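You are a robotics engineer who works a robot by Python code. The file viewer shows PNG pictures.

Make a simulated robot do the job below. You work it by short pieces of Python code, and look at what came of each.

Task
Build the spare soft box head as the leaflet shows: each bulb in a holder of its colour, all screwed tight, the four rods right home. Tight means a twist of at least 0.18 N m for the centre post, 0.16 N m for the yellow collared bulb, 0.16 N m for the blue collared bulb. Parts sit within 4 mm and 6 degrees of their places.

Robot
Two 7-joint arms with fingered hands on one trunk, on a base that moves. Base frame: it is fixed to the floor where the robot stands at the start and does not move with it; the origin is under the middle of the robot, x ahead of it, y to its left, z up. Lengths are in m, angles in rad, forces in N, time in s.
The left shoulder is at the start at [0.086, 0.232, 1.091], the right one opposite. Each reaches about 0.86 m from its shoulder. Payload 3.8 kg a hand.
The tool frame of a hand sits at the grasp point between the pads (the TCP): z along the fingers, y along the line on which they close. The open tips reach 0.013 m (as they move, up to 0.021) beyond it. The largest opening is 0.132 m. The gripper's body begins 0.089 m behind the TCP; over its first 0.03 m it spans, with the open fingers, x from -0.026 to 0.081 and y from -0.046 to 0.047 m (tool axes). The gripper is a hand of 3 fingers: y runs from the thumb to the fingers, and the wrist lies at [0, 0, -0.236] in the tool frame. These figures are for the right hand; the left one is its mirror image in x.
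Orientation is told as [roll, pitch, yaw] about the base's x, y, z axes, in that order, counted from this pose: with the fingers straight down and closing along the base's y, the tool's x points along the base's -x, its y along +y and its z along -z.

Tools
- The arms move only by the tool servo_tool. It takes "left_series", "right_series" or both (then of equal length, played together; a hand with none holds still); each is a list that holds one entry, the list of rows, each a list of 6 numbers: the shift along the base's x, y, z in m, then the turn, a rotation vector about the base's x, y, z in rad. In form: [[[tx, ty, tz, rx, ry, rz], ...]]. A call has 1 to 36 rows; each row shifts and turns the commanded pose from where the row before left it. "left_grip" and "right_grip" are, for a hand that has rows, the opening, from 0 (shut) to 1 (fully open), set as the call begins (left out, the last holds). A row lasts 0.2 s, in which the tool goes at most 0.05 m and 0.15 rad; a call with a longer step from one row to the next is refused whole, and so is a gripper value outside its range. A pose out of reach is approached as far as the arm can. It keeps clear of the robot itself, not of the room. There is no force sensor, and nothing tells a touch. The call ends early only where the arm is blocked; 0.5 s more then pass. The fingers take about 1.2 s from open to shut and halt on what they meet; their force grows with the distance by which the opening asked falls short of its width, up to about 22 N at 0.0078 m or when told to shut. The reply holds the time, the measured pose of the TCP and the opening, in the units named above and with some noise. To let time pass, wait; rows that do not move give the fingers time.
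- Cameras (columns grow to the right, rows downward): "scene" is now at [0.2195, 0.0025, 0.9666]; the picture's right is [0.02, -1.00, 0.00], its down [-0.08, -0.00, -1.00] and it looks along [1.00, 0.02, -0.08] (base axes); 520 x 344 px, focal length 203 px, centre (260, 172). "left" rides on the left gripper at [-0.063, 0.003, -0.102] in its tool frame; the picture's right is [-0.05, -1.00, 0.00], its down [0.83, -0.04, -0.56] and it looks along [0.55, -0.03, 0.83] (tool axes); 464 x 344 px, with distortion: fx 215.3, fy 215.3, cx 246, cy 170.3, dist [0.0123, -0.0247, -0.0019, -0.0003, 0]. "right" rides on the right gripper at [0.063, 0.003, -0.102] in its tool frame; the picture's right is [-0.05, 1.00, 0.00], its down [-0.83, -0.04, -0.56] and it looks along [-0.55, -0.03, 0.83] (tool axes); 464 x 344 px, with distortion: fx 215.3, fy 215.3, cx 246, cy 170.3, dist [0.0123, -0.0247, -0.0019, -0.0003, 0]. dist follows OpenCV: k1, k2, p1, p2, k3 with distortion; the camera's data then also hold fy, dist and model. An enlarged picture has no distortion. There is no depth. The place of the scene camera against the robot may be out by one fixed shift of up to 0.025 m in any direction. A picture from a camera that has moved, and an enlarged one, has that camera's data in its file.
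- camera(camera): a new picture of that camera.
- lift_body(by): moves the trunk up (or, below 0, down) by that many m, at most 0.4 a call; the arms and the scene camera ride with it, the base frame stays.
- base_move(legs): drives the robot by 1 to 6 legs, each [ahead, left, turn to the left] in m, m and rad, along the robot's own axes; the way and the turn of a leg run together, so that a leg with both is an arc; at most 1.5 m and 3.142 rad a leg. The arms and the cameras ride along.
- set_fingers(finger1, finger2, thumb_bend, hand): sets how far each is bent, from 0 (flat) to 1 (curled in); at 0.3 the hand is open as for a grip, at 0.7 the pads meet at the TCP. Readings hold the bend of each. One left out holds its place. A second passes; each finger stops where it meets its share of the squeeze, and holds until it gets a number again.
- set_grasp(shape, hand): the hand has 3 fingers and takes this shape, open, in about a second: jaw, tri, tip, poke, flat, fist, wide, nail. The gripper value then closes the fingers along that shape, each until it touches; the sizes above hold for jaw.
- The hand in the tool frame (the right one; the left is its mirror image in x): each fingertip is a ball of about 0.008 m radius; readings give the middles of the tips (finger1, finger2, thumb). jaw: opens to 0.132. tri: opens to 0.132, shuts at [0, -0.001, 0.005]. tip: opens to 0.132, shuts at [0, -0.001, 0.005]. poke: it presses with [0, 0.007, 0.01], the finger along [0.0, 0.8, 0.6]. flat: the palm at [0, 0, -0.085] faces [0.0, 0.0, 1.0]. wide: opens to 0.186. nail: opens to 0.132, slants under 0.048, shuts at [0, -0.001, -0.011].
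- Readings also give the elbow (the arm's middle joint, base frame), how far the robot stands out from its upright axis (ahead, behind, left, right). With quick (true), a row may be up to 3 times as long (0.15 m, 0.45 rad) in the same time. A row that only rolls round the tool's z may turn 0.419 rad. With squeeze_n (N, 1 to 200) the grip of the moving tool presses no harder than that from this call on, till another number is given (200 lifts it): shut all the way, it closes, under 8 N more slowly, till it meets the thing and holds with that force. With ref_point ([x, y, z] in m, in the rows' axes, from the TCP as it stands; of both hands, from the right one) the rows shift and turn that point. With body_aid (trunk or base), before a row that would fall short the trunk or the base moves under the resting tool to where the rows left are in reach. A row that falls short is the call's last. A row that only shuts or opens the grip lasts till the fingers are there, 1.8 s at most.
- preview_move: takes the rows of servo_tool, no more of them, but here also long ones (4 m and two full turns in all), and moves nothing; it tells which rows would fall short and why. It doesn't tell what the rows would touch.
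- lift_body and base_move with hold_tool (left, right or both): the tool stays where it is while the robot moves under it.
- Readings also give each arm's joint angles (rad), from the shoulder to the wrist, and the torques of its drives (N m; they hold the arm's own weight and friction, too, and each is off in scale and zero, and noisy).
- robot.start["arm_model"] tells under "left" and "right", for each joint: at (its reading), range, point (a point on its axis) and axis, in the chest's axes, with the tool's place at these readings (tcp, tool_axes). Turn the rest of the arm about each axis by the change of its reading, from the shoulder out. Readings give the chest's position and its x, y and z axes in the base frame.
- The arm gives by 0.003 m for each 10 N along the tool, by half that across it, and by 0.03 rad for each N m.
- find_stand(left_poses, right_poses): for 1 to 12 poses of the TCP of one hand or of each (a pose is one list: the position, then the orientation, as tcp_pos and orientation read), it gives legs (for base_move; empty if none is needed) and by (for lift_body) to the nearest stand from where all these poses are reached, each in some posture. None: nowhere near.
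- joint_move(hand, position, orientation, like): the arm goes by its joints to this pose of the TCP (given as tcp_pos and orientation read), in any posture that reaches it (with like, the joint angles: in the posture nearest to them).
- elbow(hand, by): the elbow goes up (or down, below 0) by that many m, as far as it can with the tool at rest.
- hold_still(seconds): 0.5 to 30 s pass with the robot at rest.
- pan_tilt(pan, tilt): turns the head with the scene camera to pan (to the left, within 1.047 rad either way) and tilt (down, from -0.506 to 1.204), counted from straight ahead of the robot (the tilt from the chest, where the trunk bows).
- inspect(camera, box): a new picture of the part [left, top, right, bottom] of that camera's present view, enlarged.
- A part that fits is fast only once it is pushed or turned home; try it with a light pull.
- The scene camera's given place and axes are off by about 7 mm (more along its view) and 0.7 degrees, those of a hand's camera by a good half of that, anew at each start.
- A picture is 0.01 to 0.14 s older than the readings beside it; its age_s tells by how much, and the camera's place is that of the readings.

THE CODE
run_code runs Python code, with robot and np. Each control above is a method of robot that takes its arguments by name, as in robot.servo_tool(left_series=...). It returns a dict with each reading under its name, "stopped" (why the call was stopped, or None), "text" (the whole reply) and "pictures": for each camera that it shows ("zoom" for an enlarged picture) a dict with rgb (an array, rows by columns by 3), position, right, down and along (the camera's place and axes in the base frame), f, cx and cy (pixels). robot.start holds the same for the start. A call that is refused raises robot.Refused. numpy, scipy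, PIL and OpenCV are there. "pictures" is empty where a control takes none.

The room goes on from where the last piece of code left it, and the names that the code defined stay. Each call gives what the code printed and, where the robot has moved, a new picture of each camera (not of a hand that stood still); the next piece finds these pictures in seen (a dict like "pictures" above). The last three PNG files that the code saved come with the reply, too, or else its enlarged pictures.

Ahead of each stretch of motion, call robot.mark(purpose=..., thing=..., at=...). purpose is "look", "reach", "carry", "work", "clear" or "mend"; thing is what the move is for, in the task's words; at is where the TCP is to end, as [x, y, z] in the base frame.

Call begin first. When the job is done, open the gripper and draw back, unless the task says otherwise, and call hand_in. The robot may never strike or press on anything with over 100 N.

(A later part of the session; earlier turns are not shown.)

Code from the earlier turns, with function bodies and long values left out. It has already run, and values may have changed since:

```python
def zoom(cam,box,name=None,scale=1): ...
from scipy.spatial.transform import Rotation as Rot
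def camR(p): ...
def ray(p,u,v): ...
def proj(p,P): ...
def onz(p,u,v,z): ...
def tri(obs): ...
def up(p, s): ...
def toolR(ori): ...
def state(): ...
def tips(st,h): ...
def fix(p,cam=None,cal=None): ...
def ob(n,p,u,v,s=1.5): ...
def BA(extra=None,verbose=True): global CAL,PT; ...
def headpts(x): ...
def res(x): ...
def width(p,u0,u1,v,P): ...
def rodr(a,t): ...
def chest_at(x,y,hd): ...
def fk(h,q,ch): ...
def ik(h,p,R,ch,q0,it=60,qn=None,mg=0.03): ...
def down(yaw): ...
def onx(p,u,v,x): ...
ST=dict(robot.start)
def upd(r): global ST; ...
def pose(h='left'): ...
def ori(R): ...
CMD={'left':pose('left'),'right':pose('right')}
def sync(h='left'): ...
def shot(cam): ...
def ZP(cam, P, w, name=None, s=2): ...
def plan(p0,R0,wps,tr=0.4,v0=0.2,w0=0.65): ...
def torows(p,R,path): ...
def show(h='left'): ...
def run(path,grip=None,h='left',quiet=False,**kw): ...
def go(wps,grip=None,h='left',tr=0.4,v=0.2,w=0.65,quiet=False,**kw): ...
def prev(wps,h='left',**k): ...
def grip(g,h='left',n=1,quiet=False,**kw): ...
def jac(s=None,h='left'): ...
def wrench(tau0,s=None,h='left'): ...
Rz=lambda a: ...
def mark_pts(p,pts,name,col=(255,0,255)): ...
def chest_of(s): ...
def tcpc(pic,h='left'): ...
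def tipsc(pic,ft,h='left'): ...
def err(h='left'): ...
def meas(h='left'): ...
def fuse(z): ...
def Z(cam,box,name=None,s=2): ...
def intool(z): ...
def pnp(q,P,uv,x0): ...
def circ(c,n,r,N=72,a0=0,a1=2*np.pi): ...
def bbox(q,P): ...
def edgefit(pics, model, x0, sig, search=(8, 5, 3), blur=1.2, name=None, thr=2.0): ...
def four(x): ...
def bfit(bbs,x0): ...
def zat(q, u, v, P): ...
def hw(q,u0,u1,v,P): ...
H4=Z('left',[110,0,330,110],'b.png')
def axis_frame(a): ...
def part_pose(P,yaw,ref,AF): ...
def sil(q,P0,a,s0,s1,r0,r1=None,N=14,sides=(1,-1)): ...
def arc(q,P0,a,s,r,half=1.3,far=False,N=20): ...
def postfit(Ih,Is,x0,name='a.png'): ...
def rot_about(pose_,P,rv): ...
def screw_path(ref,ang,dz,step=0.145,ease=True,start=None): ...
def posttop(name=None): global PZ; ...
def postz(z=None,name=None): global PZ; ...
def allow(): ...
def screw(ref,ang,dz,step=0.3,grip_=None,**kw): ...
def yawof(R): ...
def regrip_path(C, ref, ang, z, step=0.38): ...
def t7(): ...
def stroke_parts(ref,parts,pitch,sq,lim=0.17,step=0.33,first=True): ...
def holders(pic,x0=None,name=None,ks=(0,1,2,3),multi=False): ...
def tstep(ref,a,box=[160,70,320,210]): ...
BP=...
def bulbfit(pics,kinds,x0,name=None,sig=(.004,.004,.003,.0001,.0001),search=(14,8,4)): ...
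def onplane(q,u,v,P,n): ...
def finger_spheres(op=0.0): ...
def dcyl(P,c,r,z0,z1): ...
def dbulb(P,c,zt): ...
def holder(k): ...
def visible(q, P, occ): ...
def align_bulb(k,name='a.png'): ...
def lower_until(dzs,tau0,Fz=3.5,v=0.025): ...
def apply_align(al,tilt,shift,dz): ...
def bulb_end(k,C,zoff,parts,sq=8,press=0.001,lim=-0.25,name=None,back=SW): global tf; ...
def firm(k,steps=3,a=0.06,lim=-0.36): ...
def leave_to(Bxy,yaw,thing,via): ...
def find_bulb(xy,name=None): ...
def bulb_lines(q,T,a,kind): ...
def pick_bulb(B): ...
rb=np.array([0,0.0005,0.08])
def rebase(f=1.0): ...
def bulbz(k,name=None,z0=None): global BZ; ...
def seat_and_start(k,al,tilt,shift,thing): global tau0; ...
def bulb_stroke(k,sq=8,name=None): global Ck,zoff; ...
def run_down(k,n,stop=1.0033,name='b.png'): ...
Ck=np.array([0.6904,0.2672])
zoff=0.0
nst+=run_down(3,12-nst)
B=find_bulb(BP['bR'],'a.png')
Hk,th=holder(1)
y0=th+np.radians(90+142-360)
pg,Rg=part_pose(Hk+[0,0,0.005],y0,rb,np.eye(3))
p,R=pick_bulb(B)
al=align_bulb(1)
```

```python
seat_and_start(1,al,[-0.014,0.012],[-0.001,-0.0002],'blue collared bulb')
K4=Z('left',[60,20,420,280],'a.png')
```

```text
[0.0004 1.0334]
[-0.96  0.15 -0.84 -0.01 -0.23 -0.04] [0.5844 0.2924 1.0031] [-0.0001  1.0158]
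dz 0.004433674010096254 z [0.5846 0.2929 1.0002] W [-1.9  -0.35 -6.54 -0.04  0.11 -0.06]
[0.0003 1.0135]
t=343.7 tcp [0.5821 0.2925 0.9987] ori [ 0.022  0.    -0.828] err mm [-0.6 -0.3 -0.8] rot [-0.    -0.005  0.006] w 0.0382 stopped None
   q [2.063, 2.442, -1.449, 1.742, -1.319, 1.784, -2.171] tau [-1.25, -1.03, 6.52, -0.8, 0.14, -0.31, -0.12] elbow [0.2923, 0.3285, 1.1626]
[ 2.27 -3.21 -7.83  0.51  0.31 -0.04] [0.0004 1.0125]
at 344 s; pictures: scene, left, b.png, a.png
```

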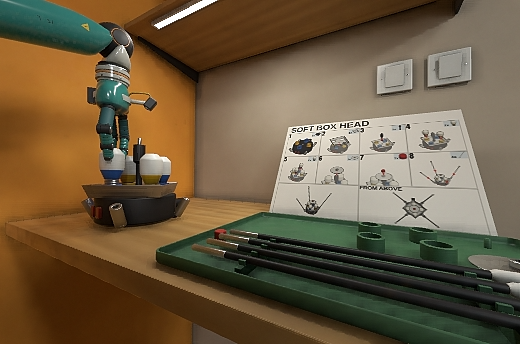

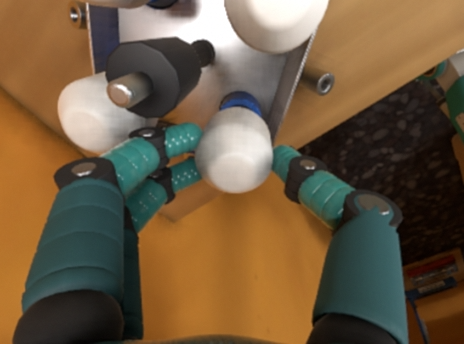

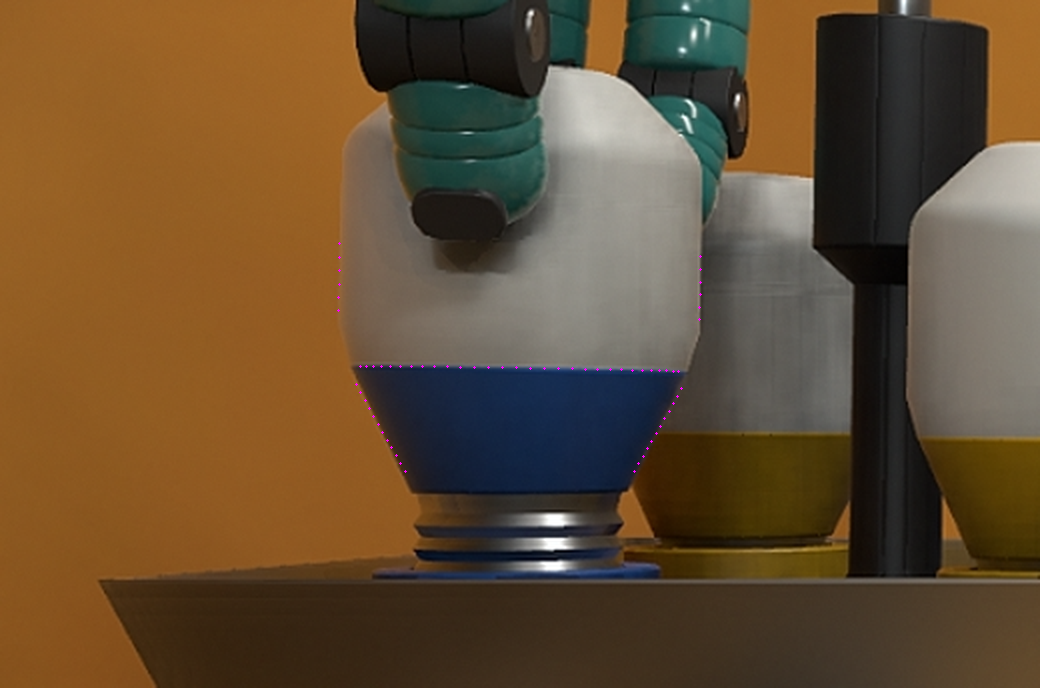

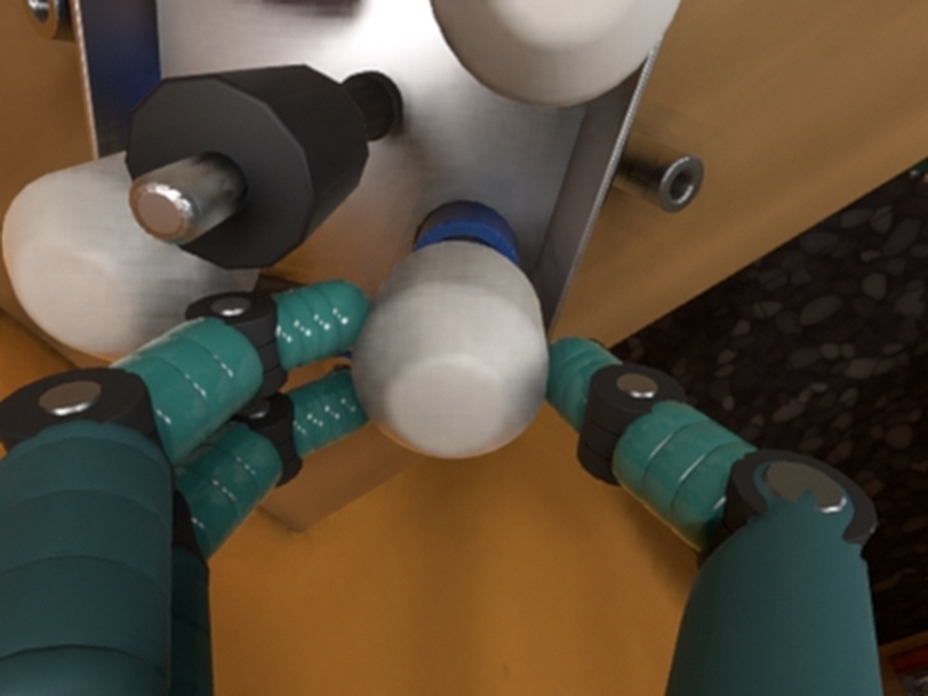

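```python
Ck=np.array([0.5828,0.2936]);zoff=-0.0012
nst=1+run_down(1,5);print(nst)
```

```text
err [-0.3  0.1 -1.8] in tool [-0.6  0.1] t7 -0.06>-0.13 W [ 3.61 -1.76 -3.1 ] top [0.0003 1.0117] sank 0.8 True
err [-0.5  0.2 -1.8] in tool [-0.2  0.2] t7 -0.11>-0.12 W [ 4.65 -1.61  0.21] top [0.0004 1.0108] sank 0.9 True
err [-0.1  0.6 -2.1] in tool [-0.4  0.8] t7 -0.13>-0.08 W [ 5.42 -2.04 -2.07] top [0.0004 1.01  ] sank 0.9 True
err [-0.7 -0.3 -2.3] in tool [0.3 0.8] t7 -0.12>-0.16 W [4.57 1.37 2.12] top [0.0004 1.0091] sank 0.9 True
err [ 1.1  0.1 -3. ] in tool [1.1 1.3] t7 -0.08>-0.16 W [ 2.39  1.52 -0.81] top [0.0003 1.0081] sank 1.0 True
6
at 368 s; pictures: scene, b.png
```

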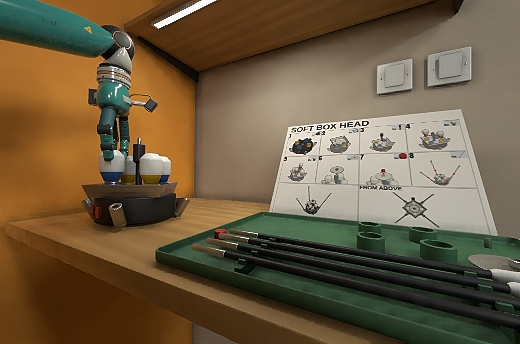

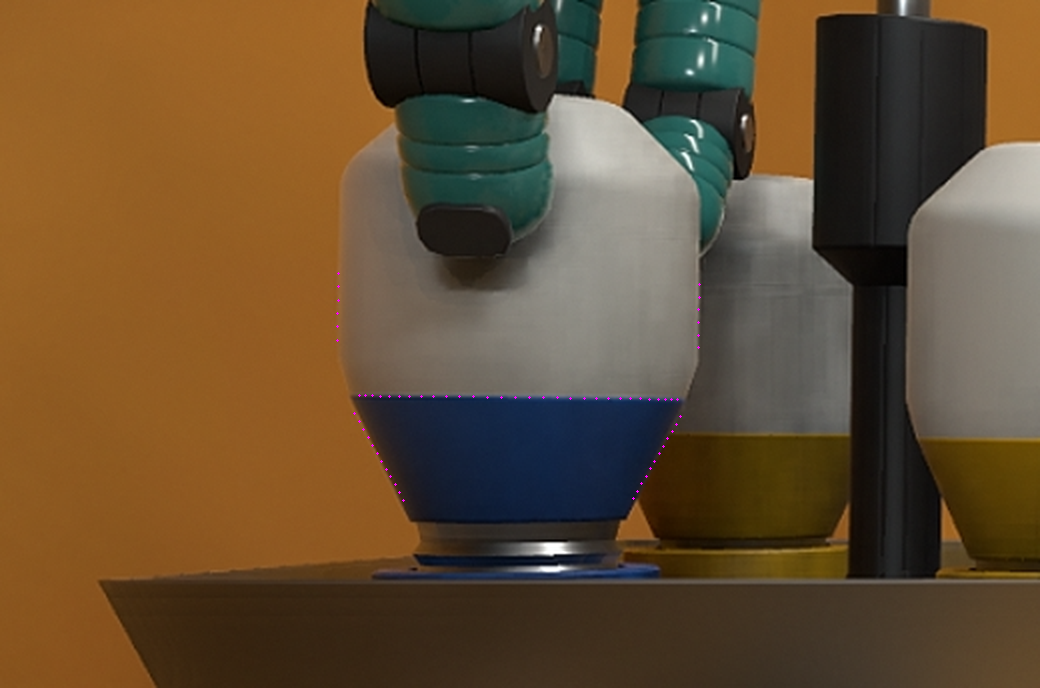

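```python
nst+=run_down(1,12-nst);print(nst,BZ)
if nst==12 or BZ<1.0033:
    d,tight=bulb_end(1,Ck,zoff-0.0003,[0.8,0.25,0.22,0.22],press=0.0015,name='b.png',lim=-0.25)
    if tight and t7()>-0.36:firm(1,steps=min(3,int((1.5-d)/0.09)),a=0.09)
    print(d,tight,bulbz(1,'b.png',BZ))
K4=Z('left',[60,20,420,280],'a.png')
```

```text
err [ 1.2  1.7 -2.3] in tool [1.  0.4] t7 -0.05>-0.15 W [2.06 2.05 0.16] top [0.0003 1.0074] sank 0.8 True
err [ 1.   0.8 -2.6] in tool [0.7 0.5] t7 -0.06>-0.13 W [-0.97  1.39 -0.09] top [0.0004 1.0065] sank 0.8 True
err [ 1.9  1.9 -2.7] in tool [0.5 0.1] t7 -0.06>-0.16 W [ 0.94  1.46 -0.58] top [0.0003 1.0056] sank 0.9 True
err [ 0.8  1.6 -2.3] in tool [-0.   0.9] t7 -0.13>-0.15 W [1.43 0.24 3.21] top [0.0002 1.0048] sank 0.9 True
err [-0.   2.1 -2.7] in tool [0.1 0.2] t7 -0.05>-0.16 W [0.57 1.12 0.62] top [0.0004 1.0041] sank 0.7 True
err [ 2.4  1.2 -3.3] in tool [-0.1  0.5] t7 -0.13>-0.15 W [4.32 1.53 3.11] top [0.0002 1.0032] sank 0.9 True
12 1.0031761487239934
free t7 -0.05 err [ 1.8  3.1 -4.1]
 turned 0.80 t7 -0.35 W [ 0.66 -0.96 -2.52] top [0.0003 1.0027] tips y [0.0258, 0.0271, -0.0282]
 firm t7 -0.42 W [-0.07  0.85 -3.72  0.36  0.1  -0.37] tips y [0.0249, 0.0264, -0.0282]
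0.8 True [0.0002 1.0027]
at 403 s; pictures: scene, left, b.png, a.png
```

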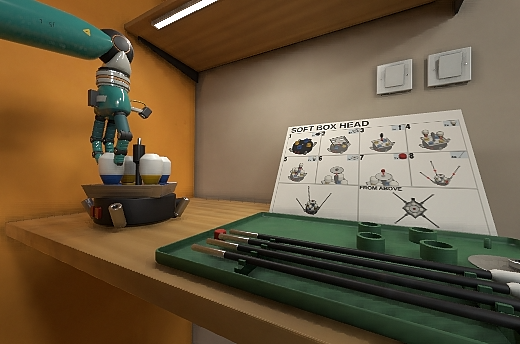

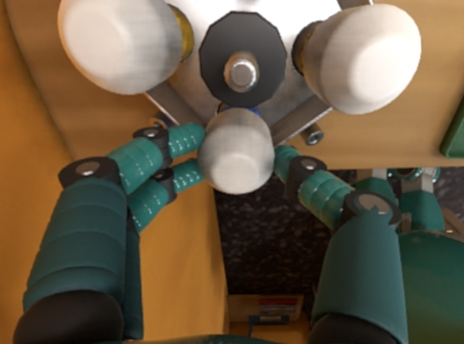

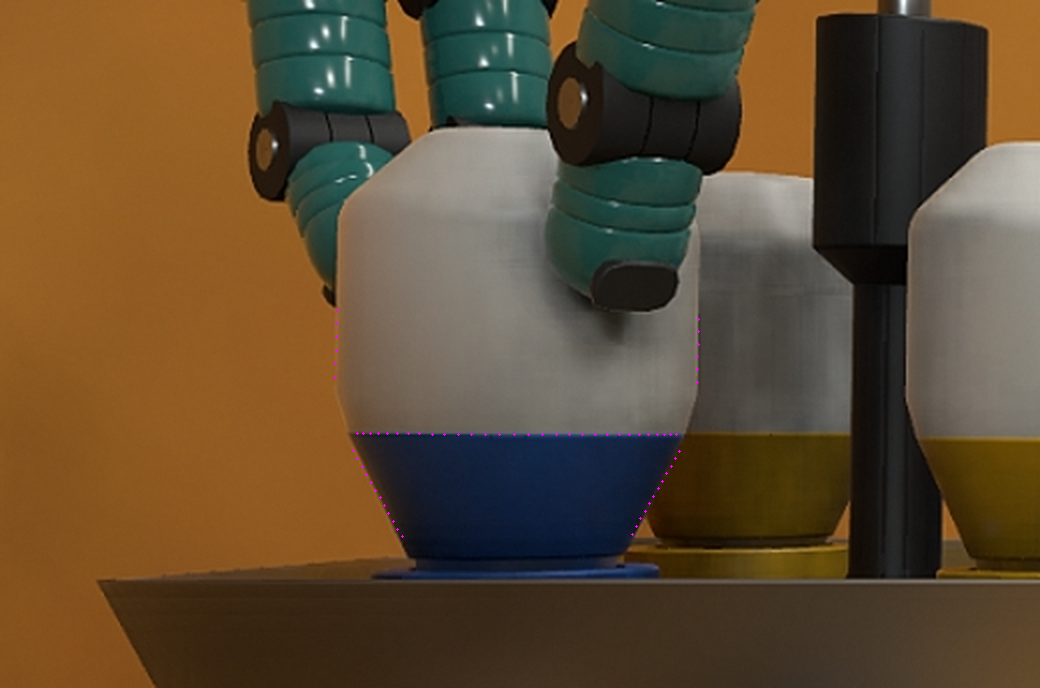

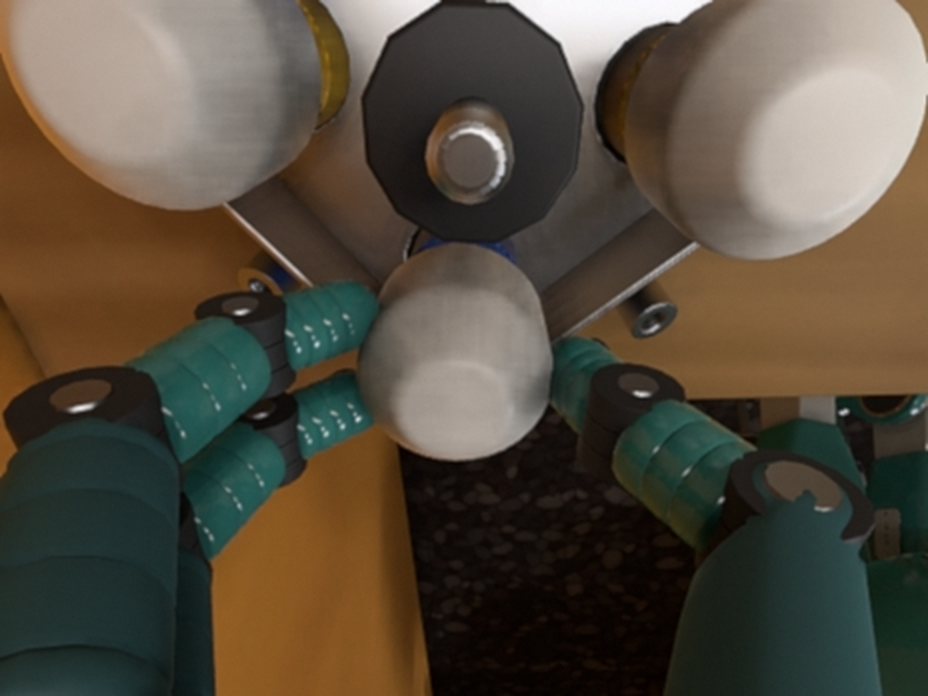

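```python
M1=Z('scene',[275,150,465,225],'a.png')
M2=Z('scene',[455,240,520,285],'b.png')
M3=Z('right',[300,130,360,185],'c.png')
h4=fix(H4)
xd,m=edgefit([h4],lambda x,k:[circ([x[0],x[1],x[2]],[0,0,1],x[3]),circ([x[0],x[1],x[4]],[0,0,1],x[5],30),circ([x[0],x[1],x[4]],[0,0,1],x[6],20)],[0.603,-0.3505,0.857,0.0425,0.866,0.0087,0.004],[.003,.003,.0005,.002,.003,.001,.001],search=(12,6,3));print(xd,m)
```

```text
[ 0.6054 -0.3505  0.857   0.0414  0.8654  0.0084  0.0043] 0.291949842398237
at 403 s; pictures: a.png, b.png, c.png
```

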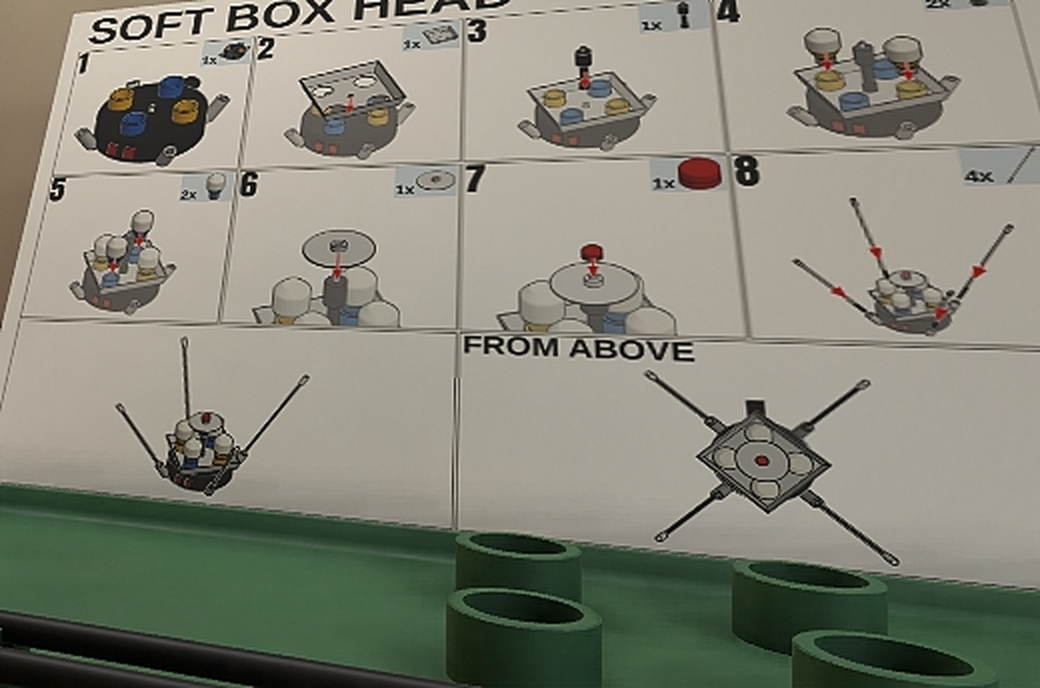

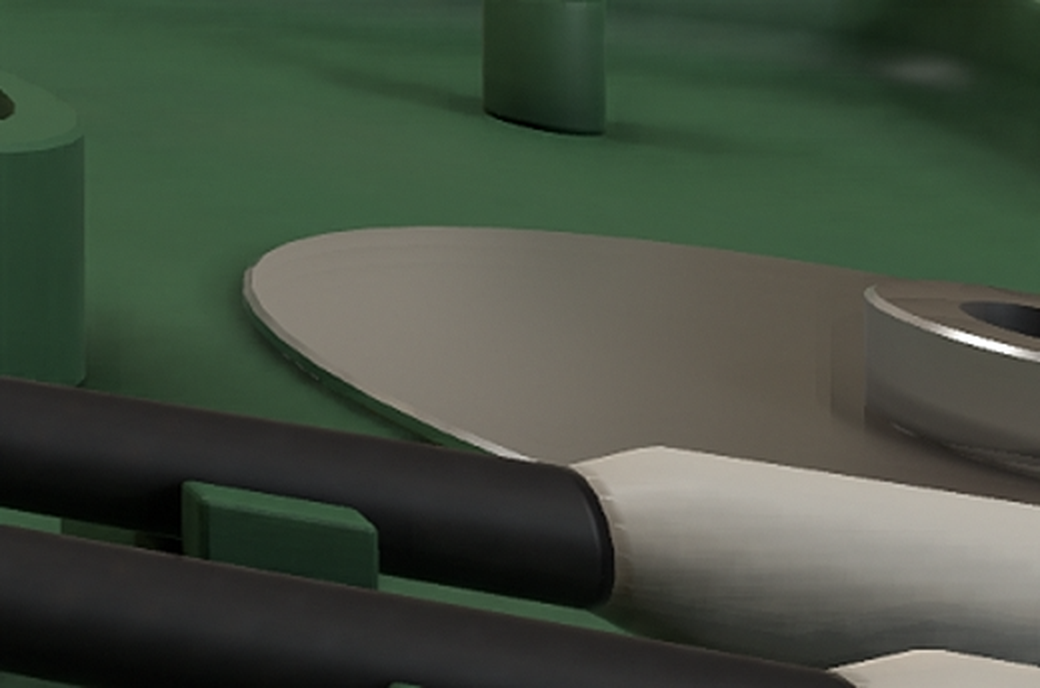

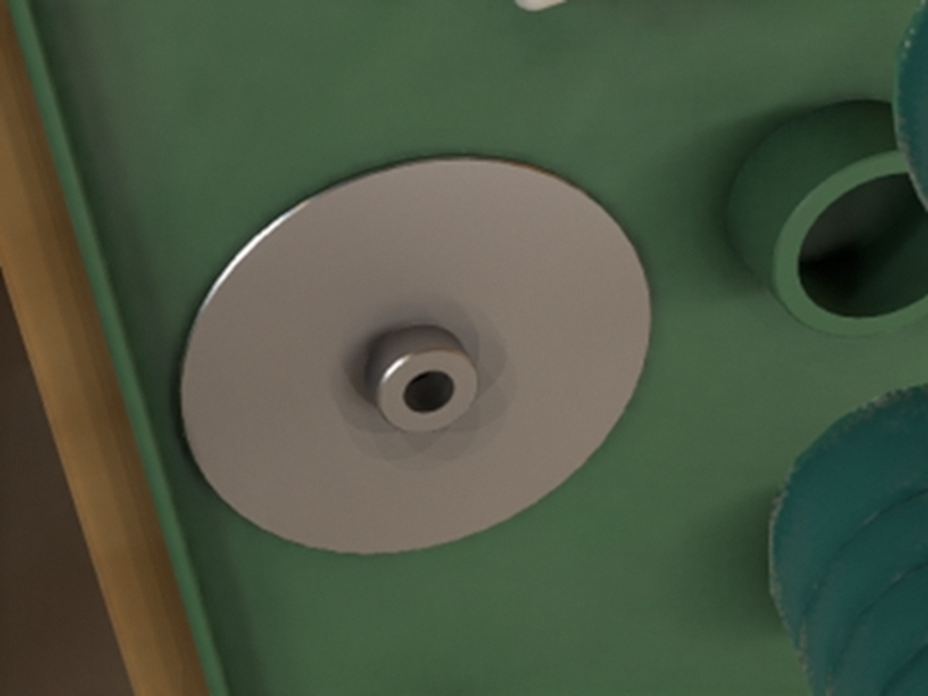

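```python
PIN=Z('left',[195,30,290,115]);rebase(0.7)
DC=np.array([0.6045,-0.3505])
p,R=leave_to(None,0,'blue collared bulb',None)
robot.mark(purpose='reach',thing='disc',at=[0.6045,-0.3505,0.86])
go([(np.r_[p[:2],1.04],R,0.15),(np.r_[p[:2]+[-0.02,-0.03],1.06],R),((0.56,0.15,1.06),down(np.radians(10))),(np.r_[DC+[0,0.04],0.96],down(np.radians(83))),(np.r_[DC,0.925],None,0.12)],v=0.24)
upd(robot.set_grasp(shape='nail',hand='left'));print(ST['left_fingertips'],ST['left_bend'],ST['left_gripper_width'])
N1=Z('left',[130,40,350,205]);n1=fix(N1)
def discfit(q,x0,name=None,tilt=1e-4):
    def mod(x,k):
        a=np.array([x[3],x[4],1.]);c=x[:3];return [circ(c,a,0.0414),circ(c+0.0083*a,a,0.0084,30),circ(c+0.0083*a,a,0.0043,20)]
    return edgefit([q],mod,x0,[.003,.003,.002,tilt,tilt],search=(12,6,3),name=name)
xd,m=discfit(n1,[0.6045,-0.3505,0.857,0,0],'a.png');print(xd,m,err())
```

```text
t=408.9 tcp [ 0.6043 -0.349   0.9234] ori [ 0.005 -0.001  1.456] err mm [-0.2  1.5 -1.6] rot [0.002 0.005 0.007] w 0.0557 stopped None
   q [2.023, 0.764, -1.192, 1.433, -1.491, 1.71, 1.459] tau [20.75, 6.77, 8.72, -0.12, -0.11, -0.14, -0.04] elbow [0.5794, -0.0558, 1.116]
[[-0.0126, 0.0733, 0.006], [0.0126, 0.0726, 0.0058], [0.0002, -0.0739, 0.005]] [0.3, 0.31, 0.32] 0.1272
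[ 0.6047 -0.3501  0.8564  0.      0.    ] 0.25404299421015025 (array([ 0.    ,  0.0011, -0.0016]), array([0.0001, 0.0034, 0.0075]))
at 410 s; pictures: scene, left, a.png
```

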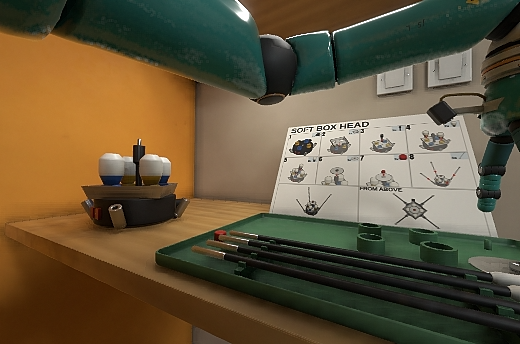

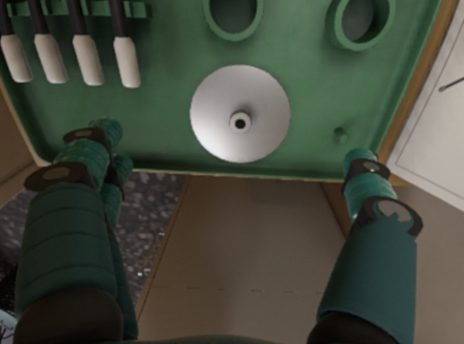

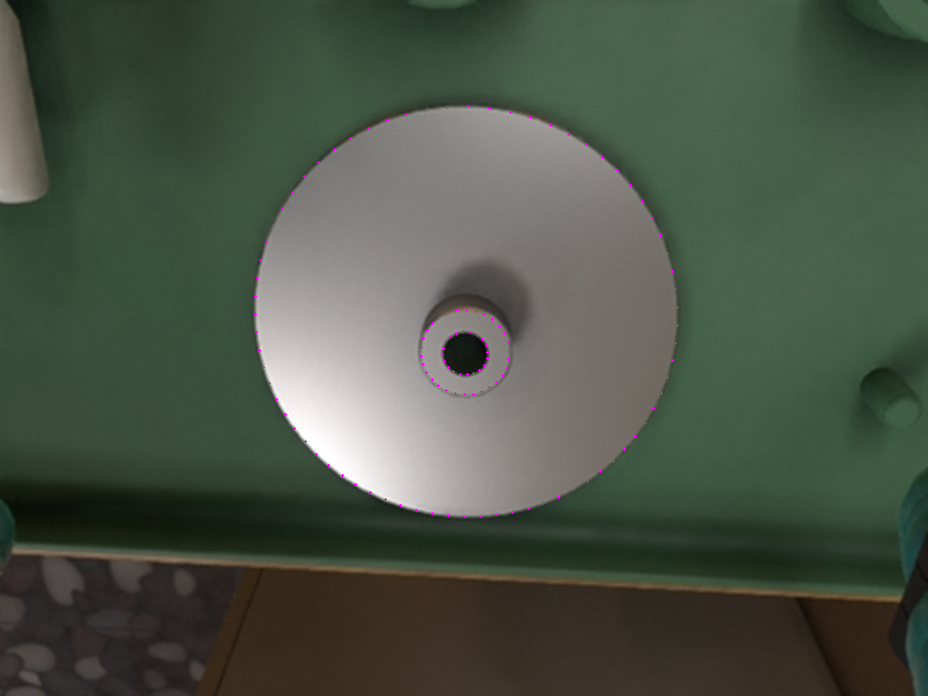

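```python
DC=xd[:2].copy();rebase(0.8)
R=Rot.from_rotvec([0,-0.003,0]).as_matrix()@down(np.radians(83))
go([(np.r_[DC,0.882],R)],grip=0.21,v=0.06)
print(ST['left_fingertips'],ST['left_bend'])
N2=Z('left',[130,80,350,245],'a.png');N3=Z('right',[285,120,385,215],'b.png');N4=Z('scene',[440,170,520,290],'c.png')
```

```text
t=411.5 tcp [ 0.6039 -0.3504  0.881 ] ori [0.003 0.001 1.454] err mm [-0.8 -0.3 -1. ] rot [-0.001  0.006  0.005] w 0.0448 stopped None
   q [1.958, 0.756, -1.22, 1.461, -1.541, 1.644, 1.47] tau [20.94, 6.75, 8.87, 0.22, -0.09, -0.12, -0.02] elbow [0.5774, -0.0531, 1.0967]
[[-0.0119, 0.0241, -0.0107], [0.0122, 0.0226, -0.011], [-0.0005, -0.0323, -0.0089]] [0.65, 0.65, 0.42]
at 412 s; pictures: scene, left, a.png, b.png, c.png
```

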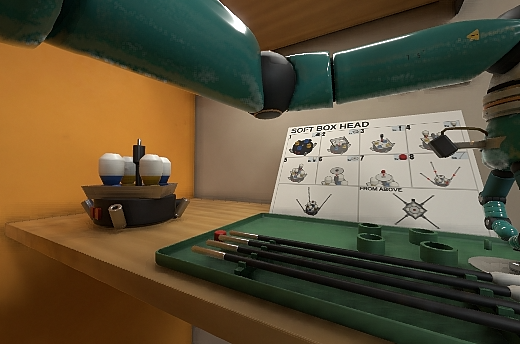

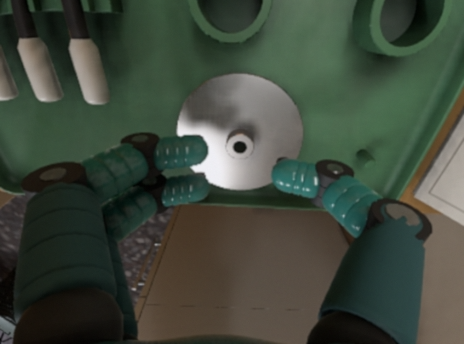

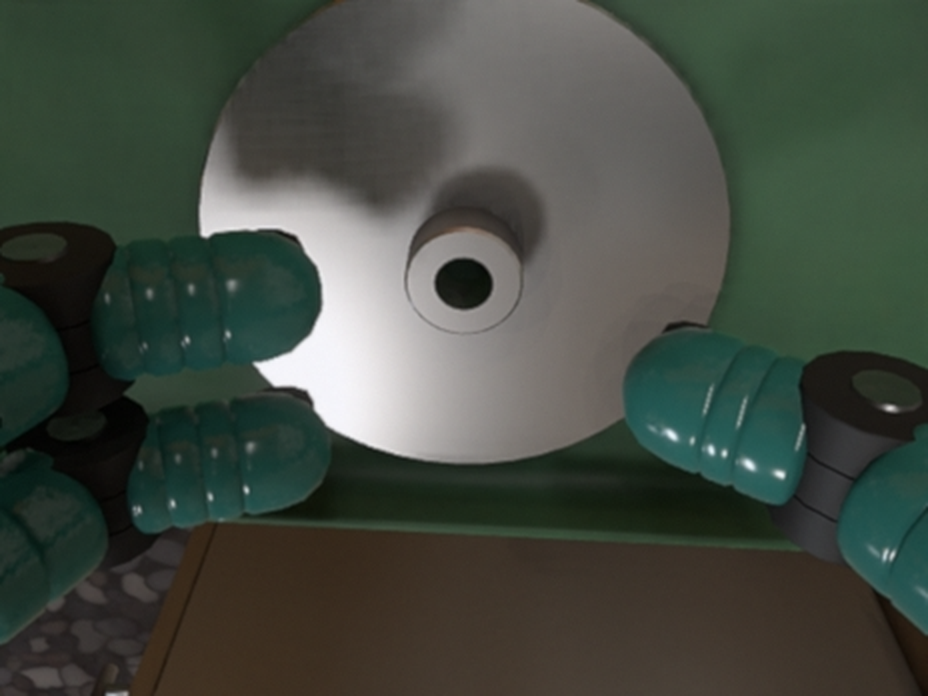

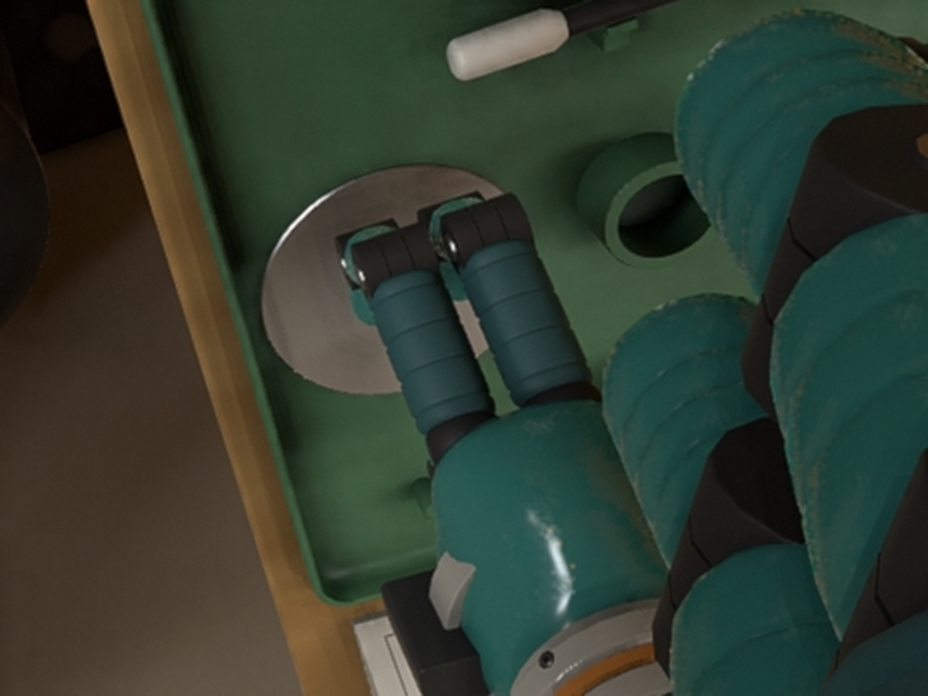

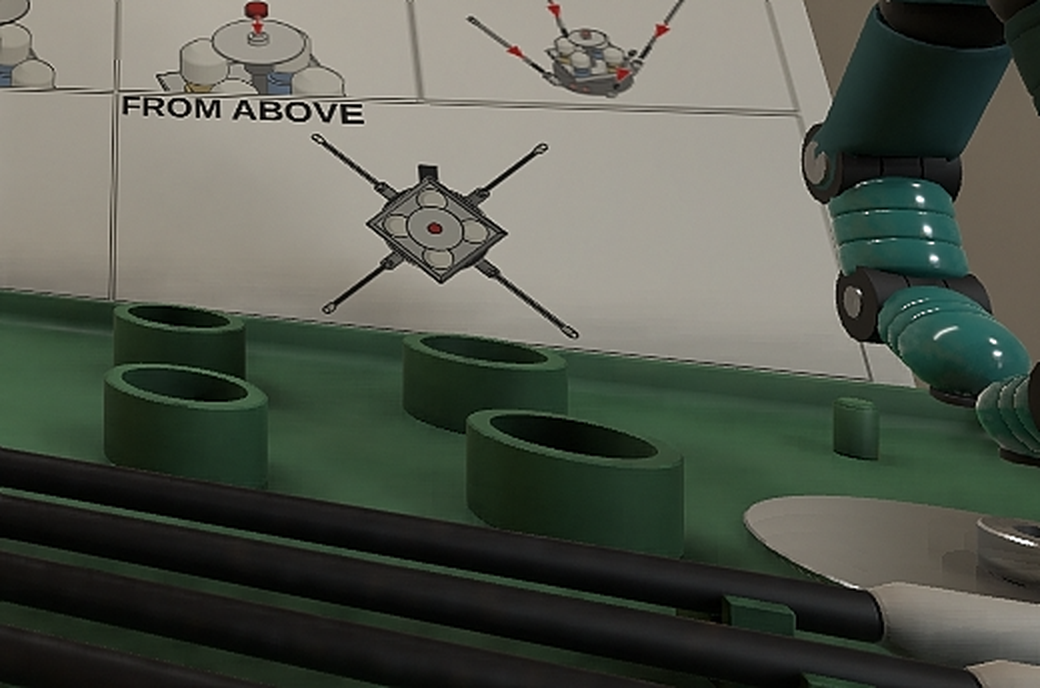

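```python
p,R=CMD['left']
go([(np.r_[p[:2],0.864],R)],v=0.04);print(ST['left_fingertips'],ST['left_bend']);tau0=np.array(ST['left_joint torques'])
N2=Z('left',[130,80,350,245],'a.png');N4=Z('scene',[450,215,520,285],'c.png')
xd,m=discfit(fix(N2),xd);pm,Rm=meas();print(xd,(xd[:3]-pm)@Rm)
```

```text
t=413.1 tcp [ 0.6055 -0.3494  0.8643] ori [0.003 0.001 1.456] err mm [0.8 0.7 0.3] rot [-0.001  0.006  0.007] w 0.0287 stopped None
   q [1.93, 0.75, -1.232, 1.464, -1.562, 1.618, 1.47] tau [20.85, 5.71, 8.75, 0.31, -0.1, -0.15, -0.04] elbow [0.5798, -0.0513, 1.0888]
[[-0.0125, 0.0227, -0.0109], [0.0122, 0.0215, -0.0113], [-0.0007, -0.0229, -0.0122]] [0.67, 0.67, 0.51]
[ 0.6054 -0.3503  0.8575  0.     -0.    ] [-0.0002 -0.0005  0.007 ]
at 413 s; pictures: scene, left, a.png, c.png
```

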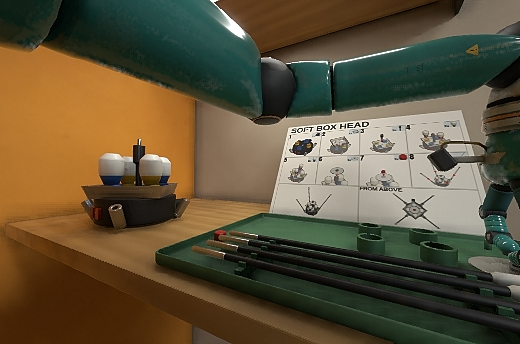

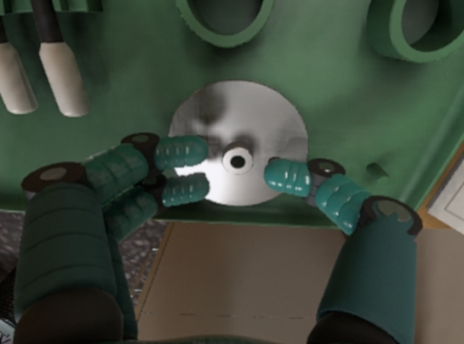

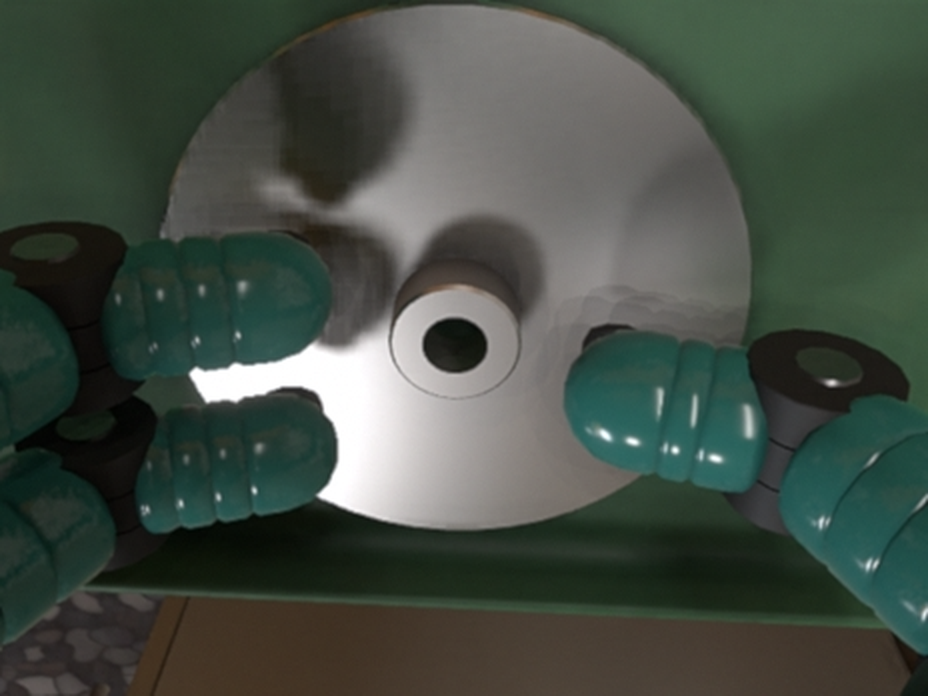

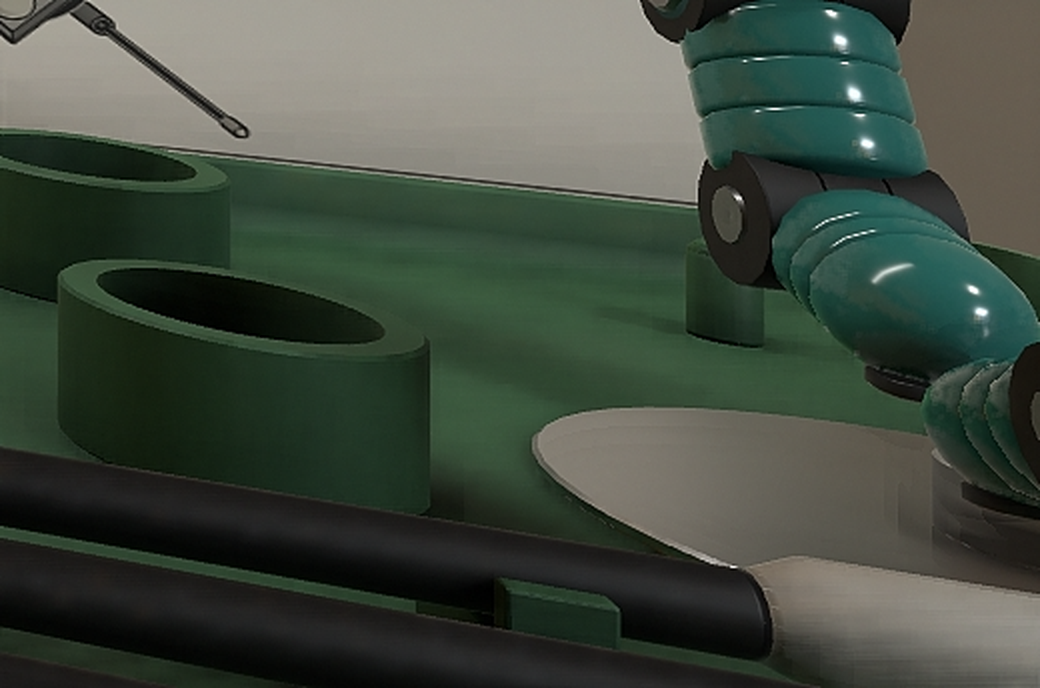

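```python
p,R=CMD['left'];p=p+R@np.array([0,-0.0025,0])
go([(p-[0,0,0.0065],R)],v=0.025,tr=0.2,quiet=True);print(wrench(tau0),meas()[0],ST['left_fingertips'])
for i in range(4):
    w=wrench(tau0)
    if w[2]<-2.0:break
    p,R=CMD['left'];run([(p-[0,0,0.0012],R)],quiet=True);print(wrench(tau0),meas()[0],ST['left_fingertips'])
N2=Z('left',[130,80,350,245],'a.png');N4=Z('scene',[450,215,520,285],'c.png')
xd,m=discfit(fix(N2),xd);pm,Rm=meas();print(xd,(xd[:3]-pm)@Rm)
```

```text
[ 0.48  0.04  0.5   0.04  0.12 -0.07] [ 0.6076 -0.351   0.8583] [[-0.0125, 0.0227, -0.0109], [0.0122, 0.0215, -0.0113], [-0.0007, -0.0229, -0.0122]]
[ 0.13  0.98  0.69 -0.21  0.04  0.  ] [ 0.6065 -0.3503  0.8555] [[-0.0125, 0.0227, -0.0109], [0.0122, 0.0215, -0.0113], [-0.0007, -0.0229, -0.0122]]
[ 0.77 -0.07  0.21  0.07  0.18 -0.05] [ 0.6072 -0.3524  0.8542] [[-0.0125, 0.0227, -0.0109], [0.0122, 0.0215, -0.0113], [-0.0007, -0.0229, -0.0122]]
[ 0.29 -0.32  0.07  0.08  0.08 -0.03] [ 0.6073 -0.3518  0.8541] [[-0.0125, 0.0227, -0.0109], [0.0122, 0.0215, -0.0113], [-0.0007, -0.0229, -0.0122]]
[ 0.05  0.07 -0.86  0.06  0.07 -0.03] [ 0.6073 -0.351   0.8528] [[-0.0125, 0.0227, -0.0109], [0.0122, 0.0215, -0.0113], [-0.0007, -0.0229, -0.0122]]
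[ 0.6055 -0.35    0.8568  0.     -0.    ] [-0.0008  0.0019 -0.004 ]
at 416 s; pictures: scene, left, a.png, c.png
```

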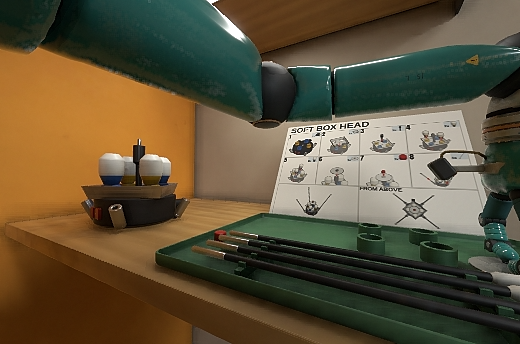

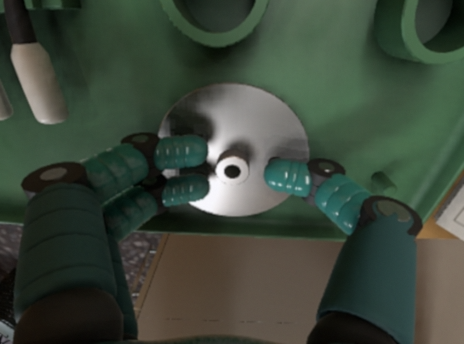

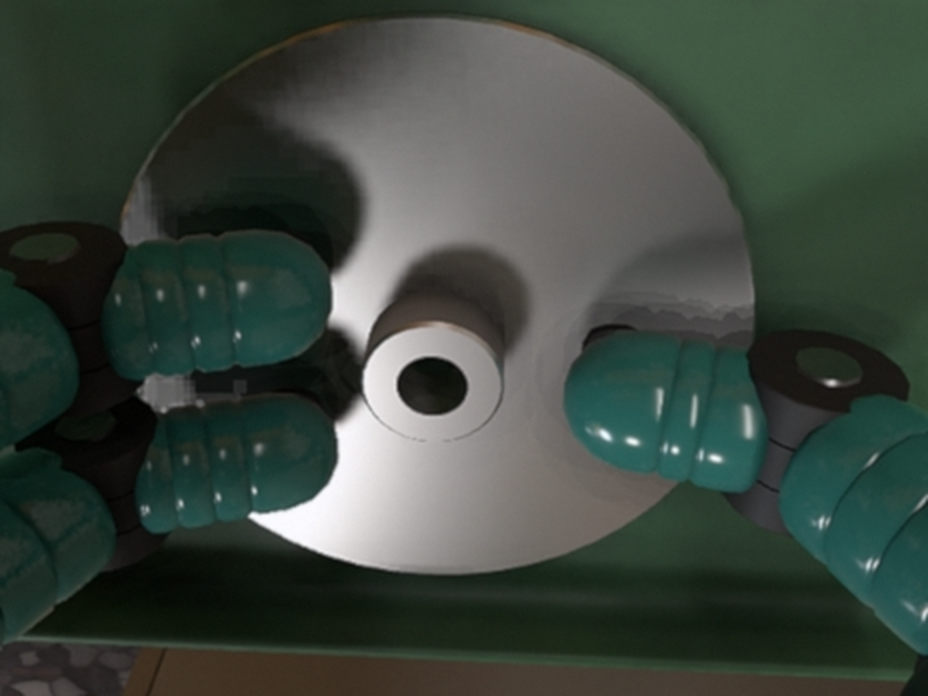

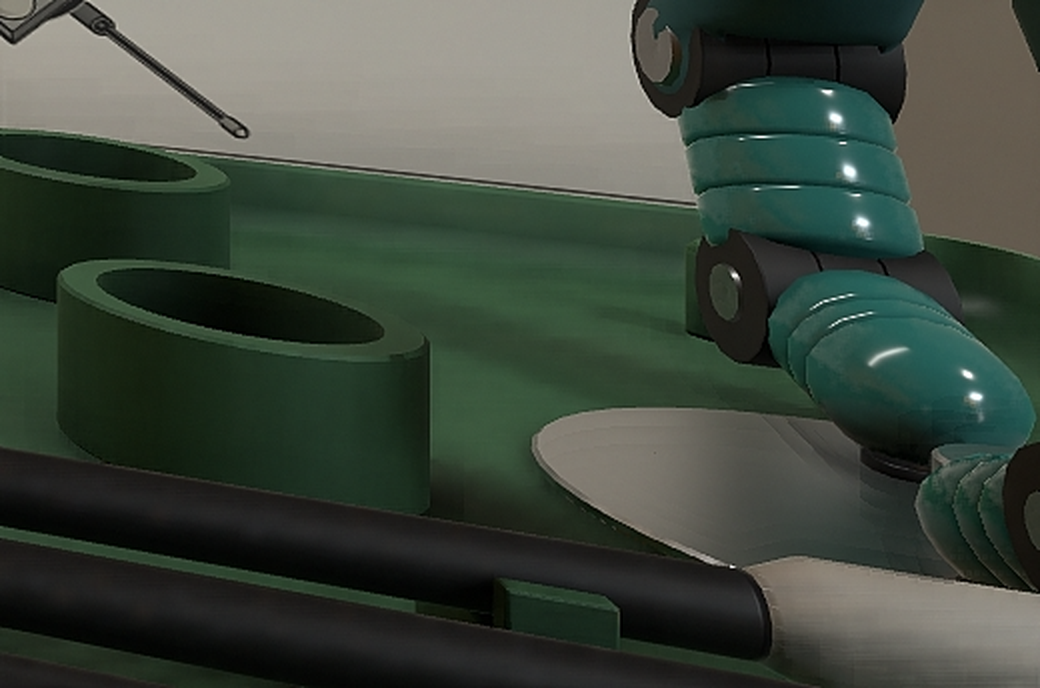

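```python
grip(0.0,n=1,squeeze_n=5);print(wrench(tau0),ST['left_fingertips'])
N5=Z('left',[130,80,350,245],'b.png')
p,R=CMD['left']
robot.mark(purpose='carry',thing='disc',at=[0.6366,0.2811,1.024])
run([(p+[0,0,d],R) for d in(0.004,0.012,0.020,0.028)]);print(ST['left_fingertips'])
N2=Z('left',[130,80,350,245]);N4=Z('scene',[450,200,520,285],'c.png')
q=intool(N2)
def discfit_t(q,x0,name=None):
    def mod(x,k):
        a=np.array([x[3],x[4],-1.]);c=x[:3];return [circ(c,a,0.0414),circ(c+0.0083*a,a,0.0084,30),circ(c+0.0083*a,a,0.0043,20)]
    return edgefit([q],mod,x0,[.003,.003,.002,.05,.05],search=(14,8,4),name=name)
xt,m=discfit_t(q,[0,0.002,-0.004,0,0],'a.png');print(xt,m)
```

```text
t=416.6 tcp [ 0.6072 -0.351   0.8524] ori [0.003 0.001 1.456] err mm [-0.  -0.6 -0.3] rot [-0.001  0.006  0.007] w 0.0165 stopped None
   q [1.915, 0.744, -1.241, 1.452, -1.578, 1.6, 1.461] tau [20.81, 5.97, 8.24, 0.34, 0.03, -0.03, -0.06] elbow [0.5809, -0.056, 1.0791]
[-0.22  0.71 -0.39 -0.04  0.07 -0.02] [[-0.0121, 0.0134, -0.0115], [0.0125, 0.0139, -0.0111], [-0.0001, -0.018, -0.0118]]
t=417.9 tcp [ 0.6066 -0.349   0.8805] ori [0.003 0.001 1.456] err mm [-0.6  1.4 -0.2] rot [-0.001  0.006  0.007] w 0.0083 stopped None
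   q [1.955, 0.754, -1.22, 1.45, -1.545, 1.642, 1.461] tau [22.14, 6.73, 9.2, -0.45, 0.0, 0.05, -0.11] elbow [0.582, -0.0545, 1.0944]
[[-0.0109, 0.0117, -0.0103], [0.0127, 0.0098, -0.0108], [0.0006, -0.015, -0.0118]]
[-0.0017  0.0004 -0.005  -0.0156  0.0392] 0.33728437215420726
at 418 s; pictures: scene, left, b.png, c.png, a.png
```

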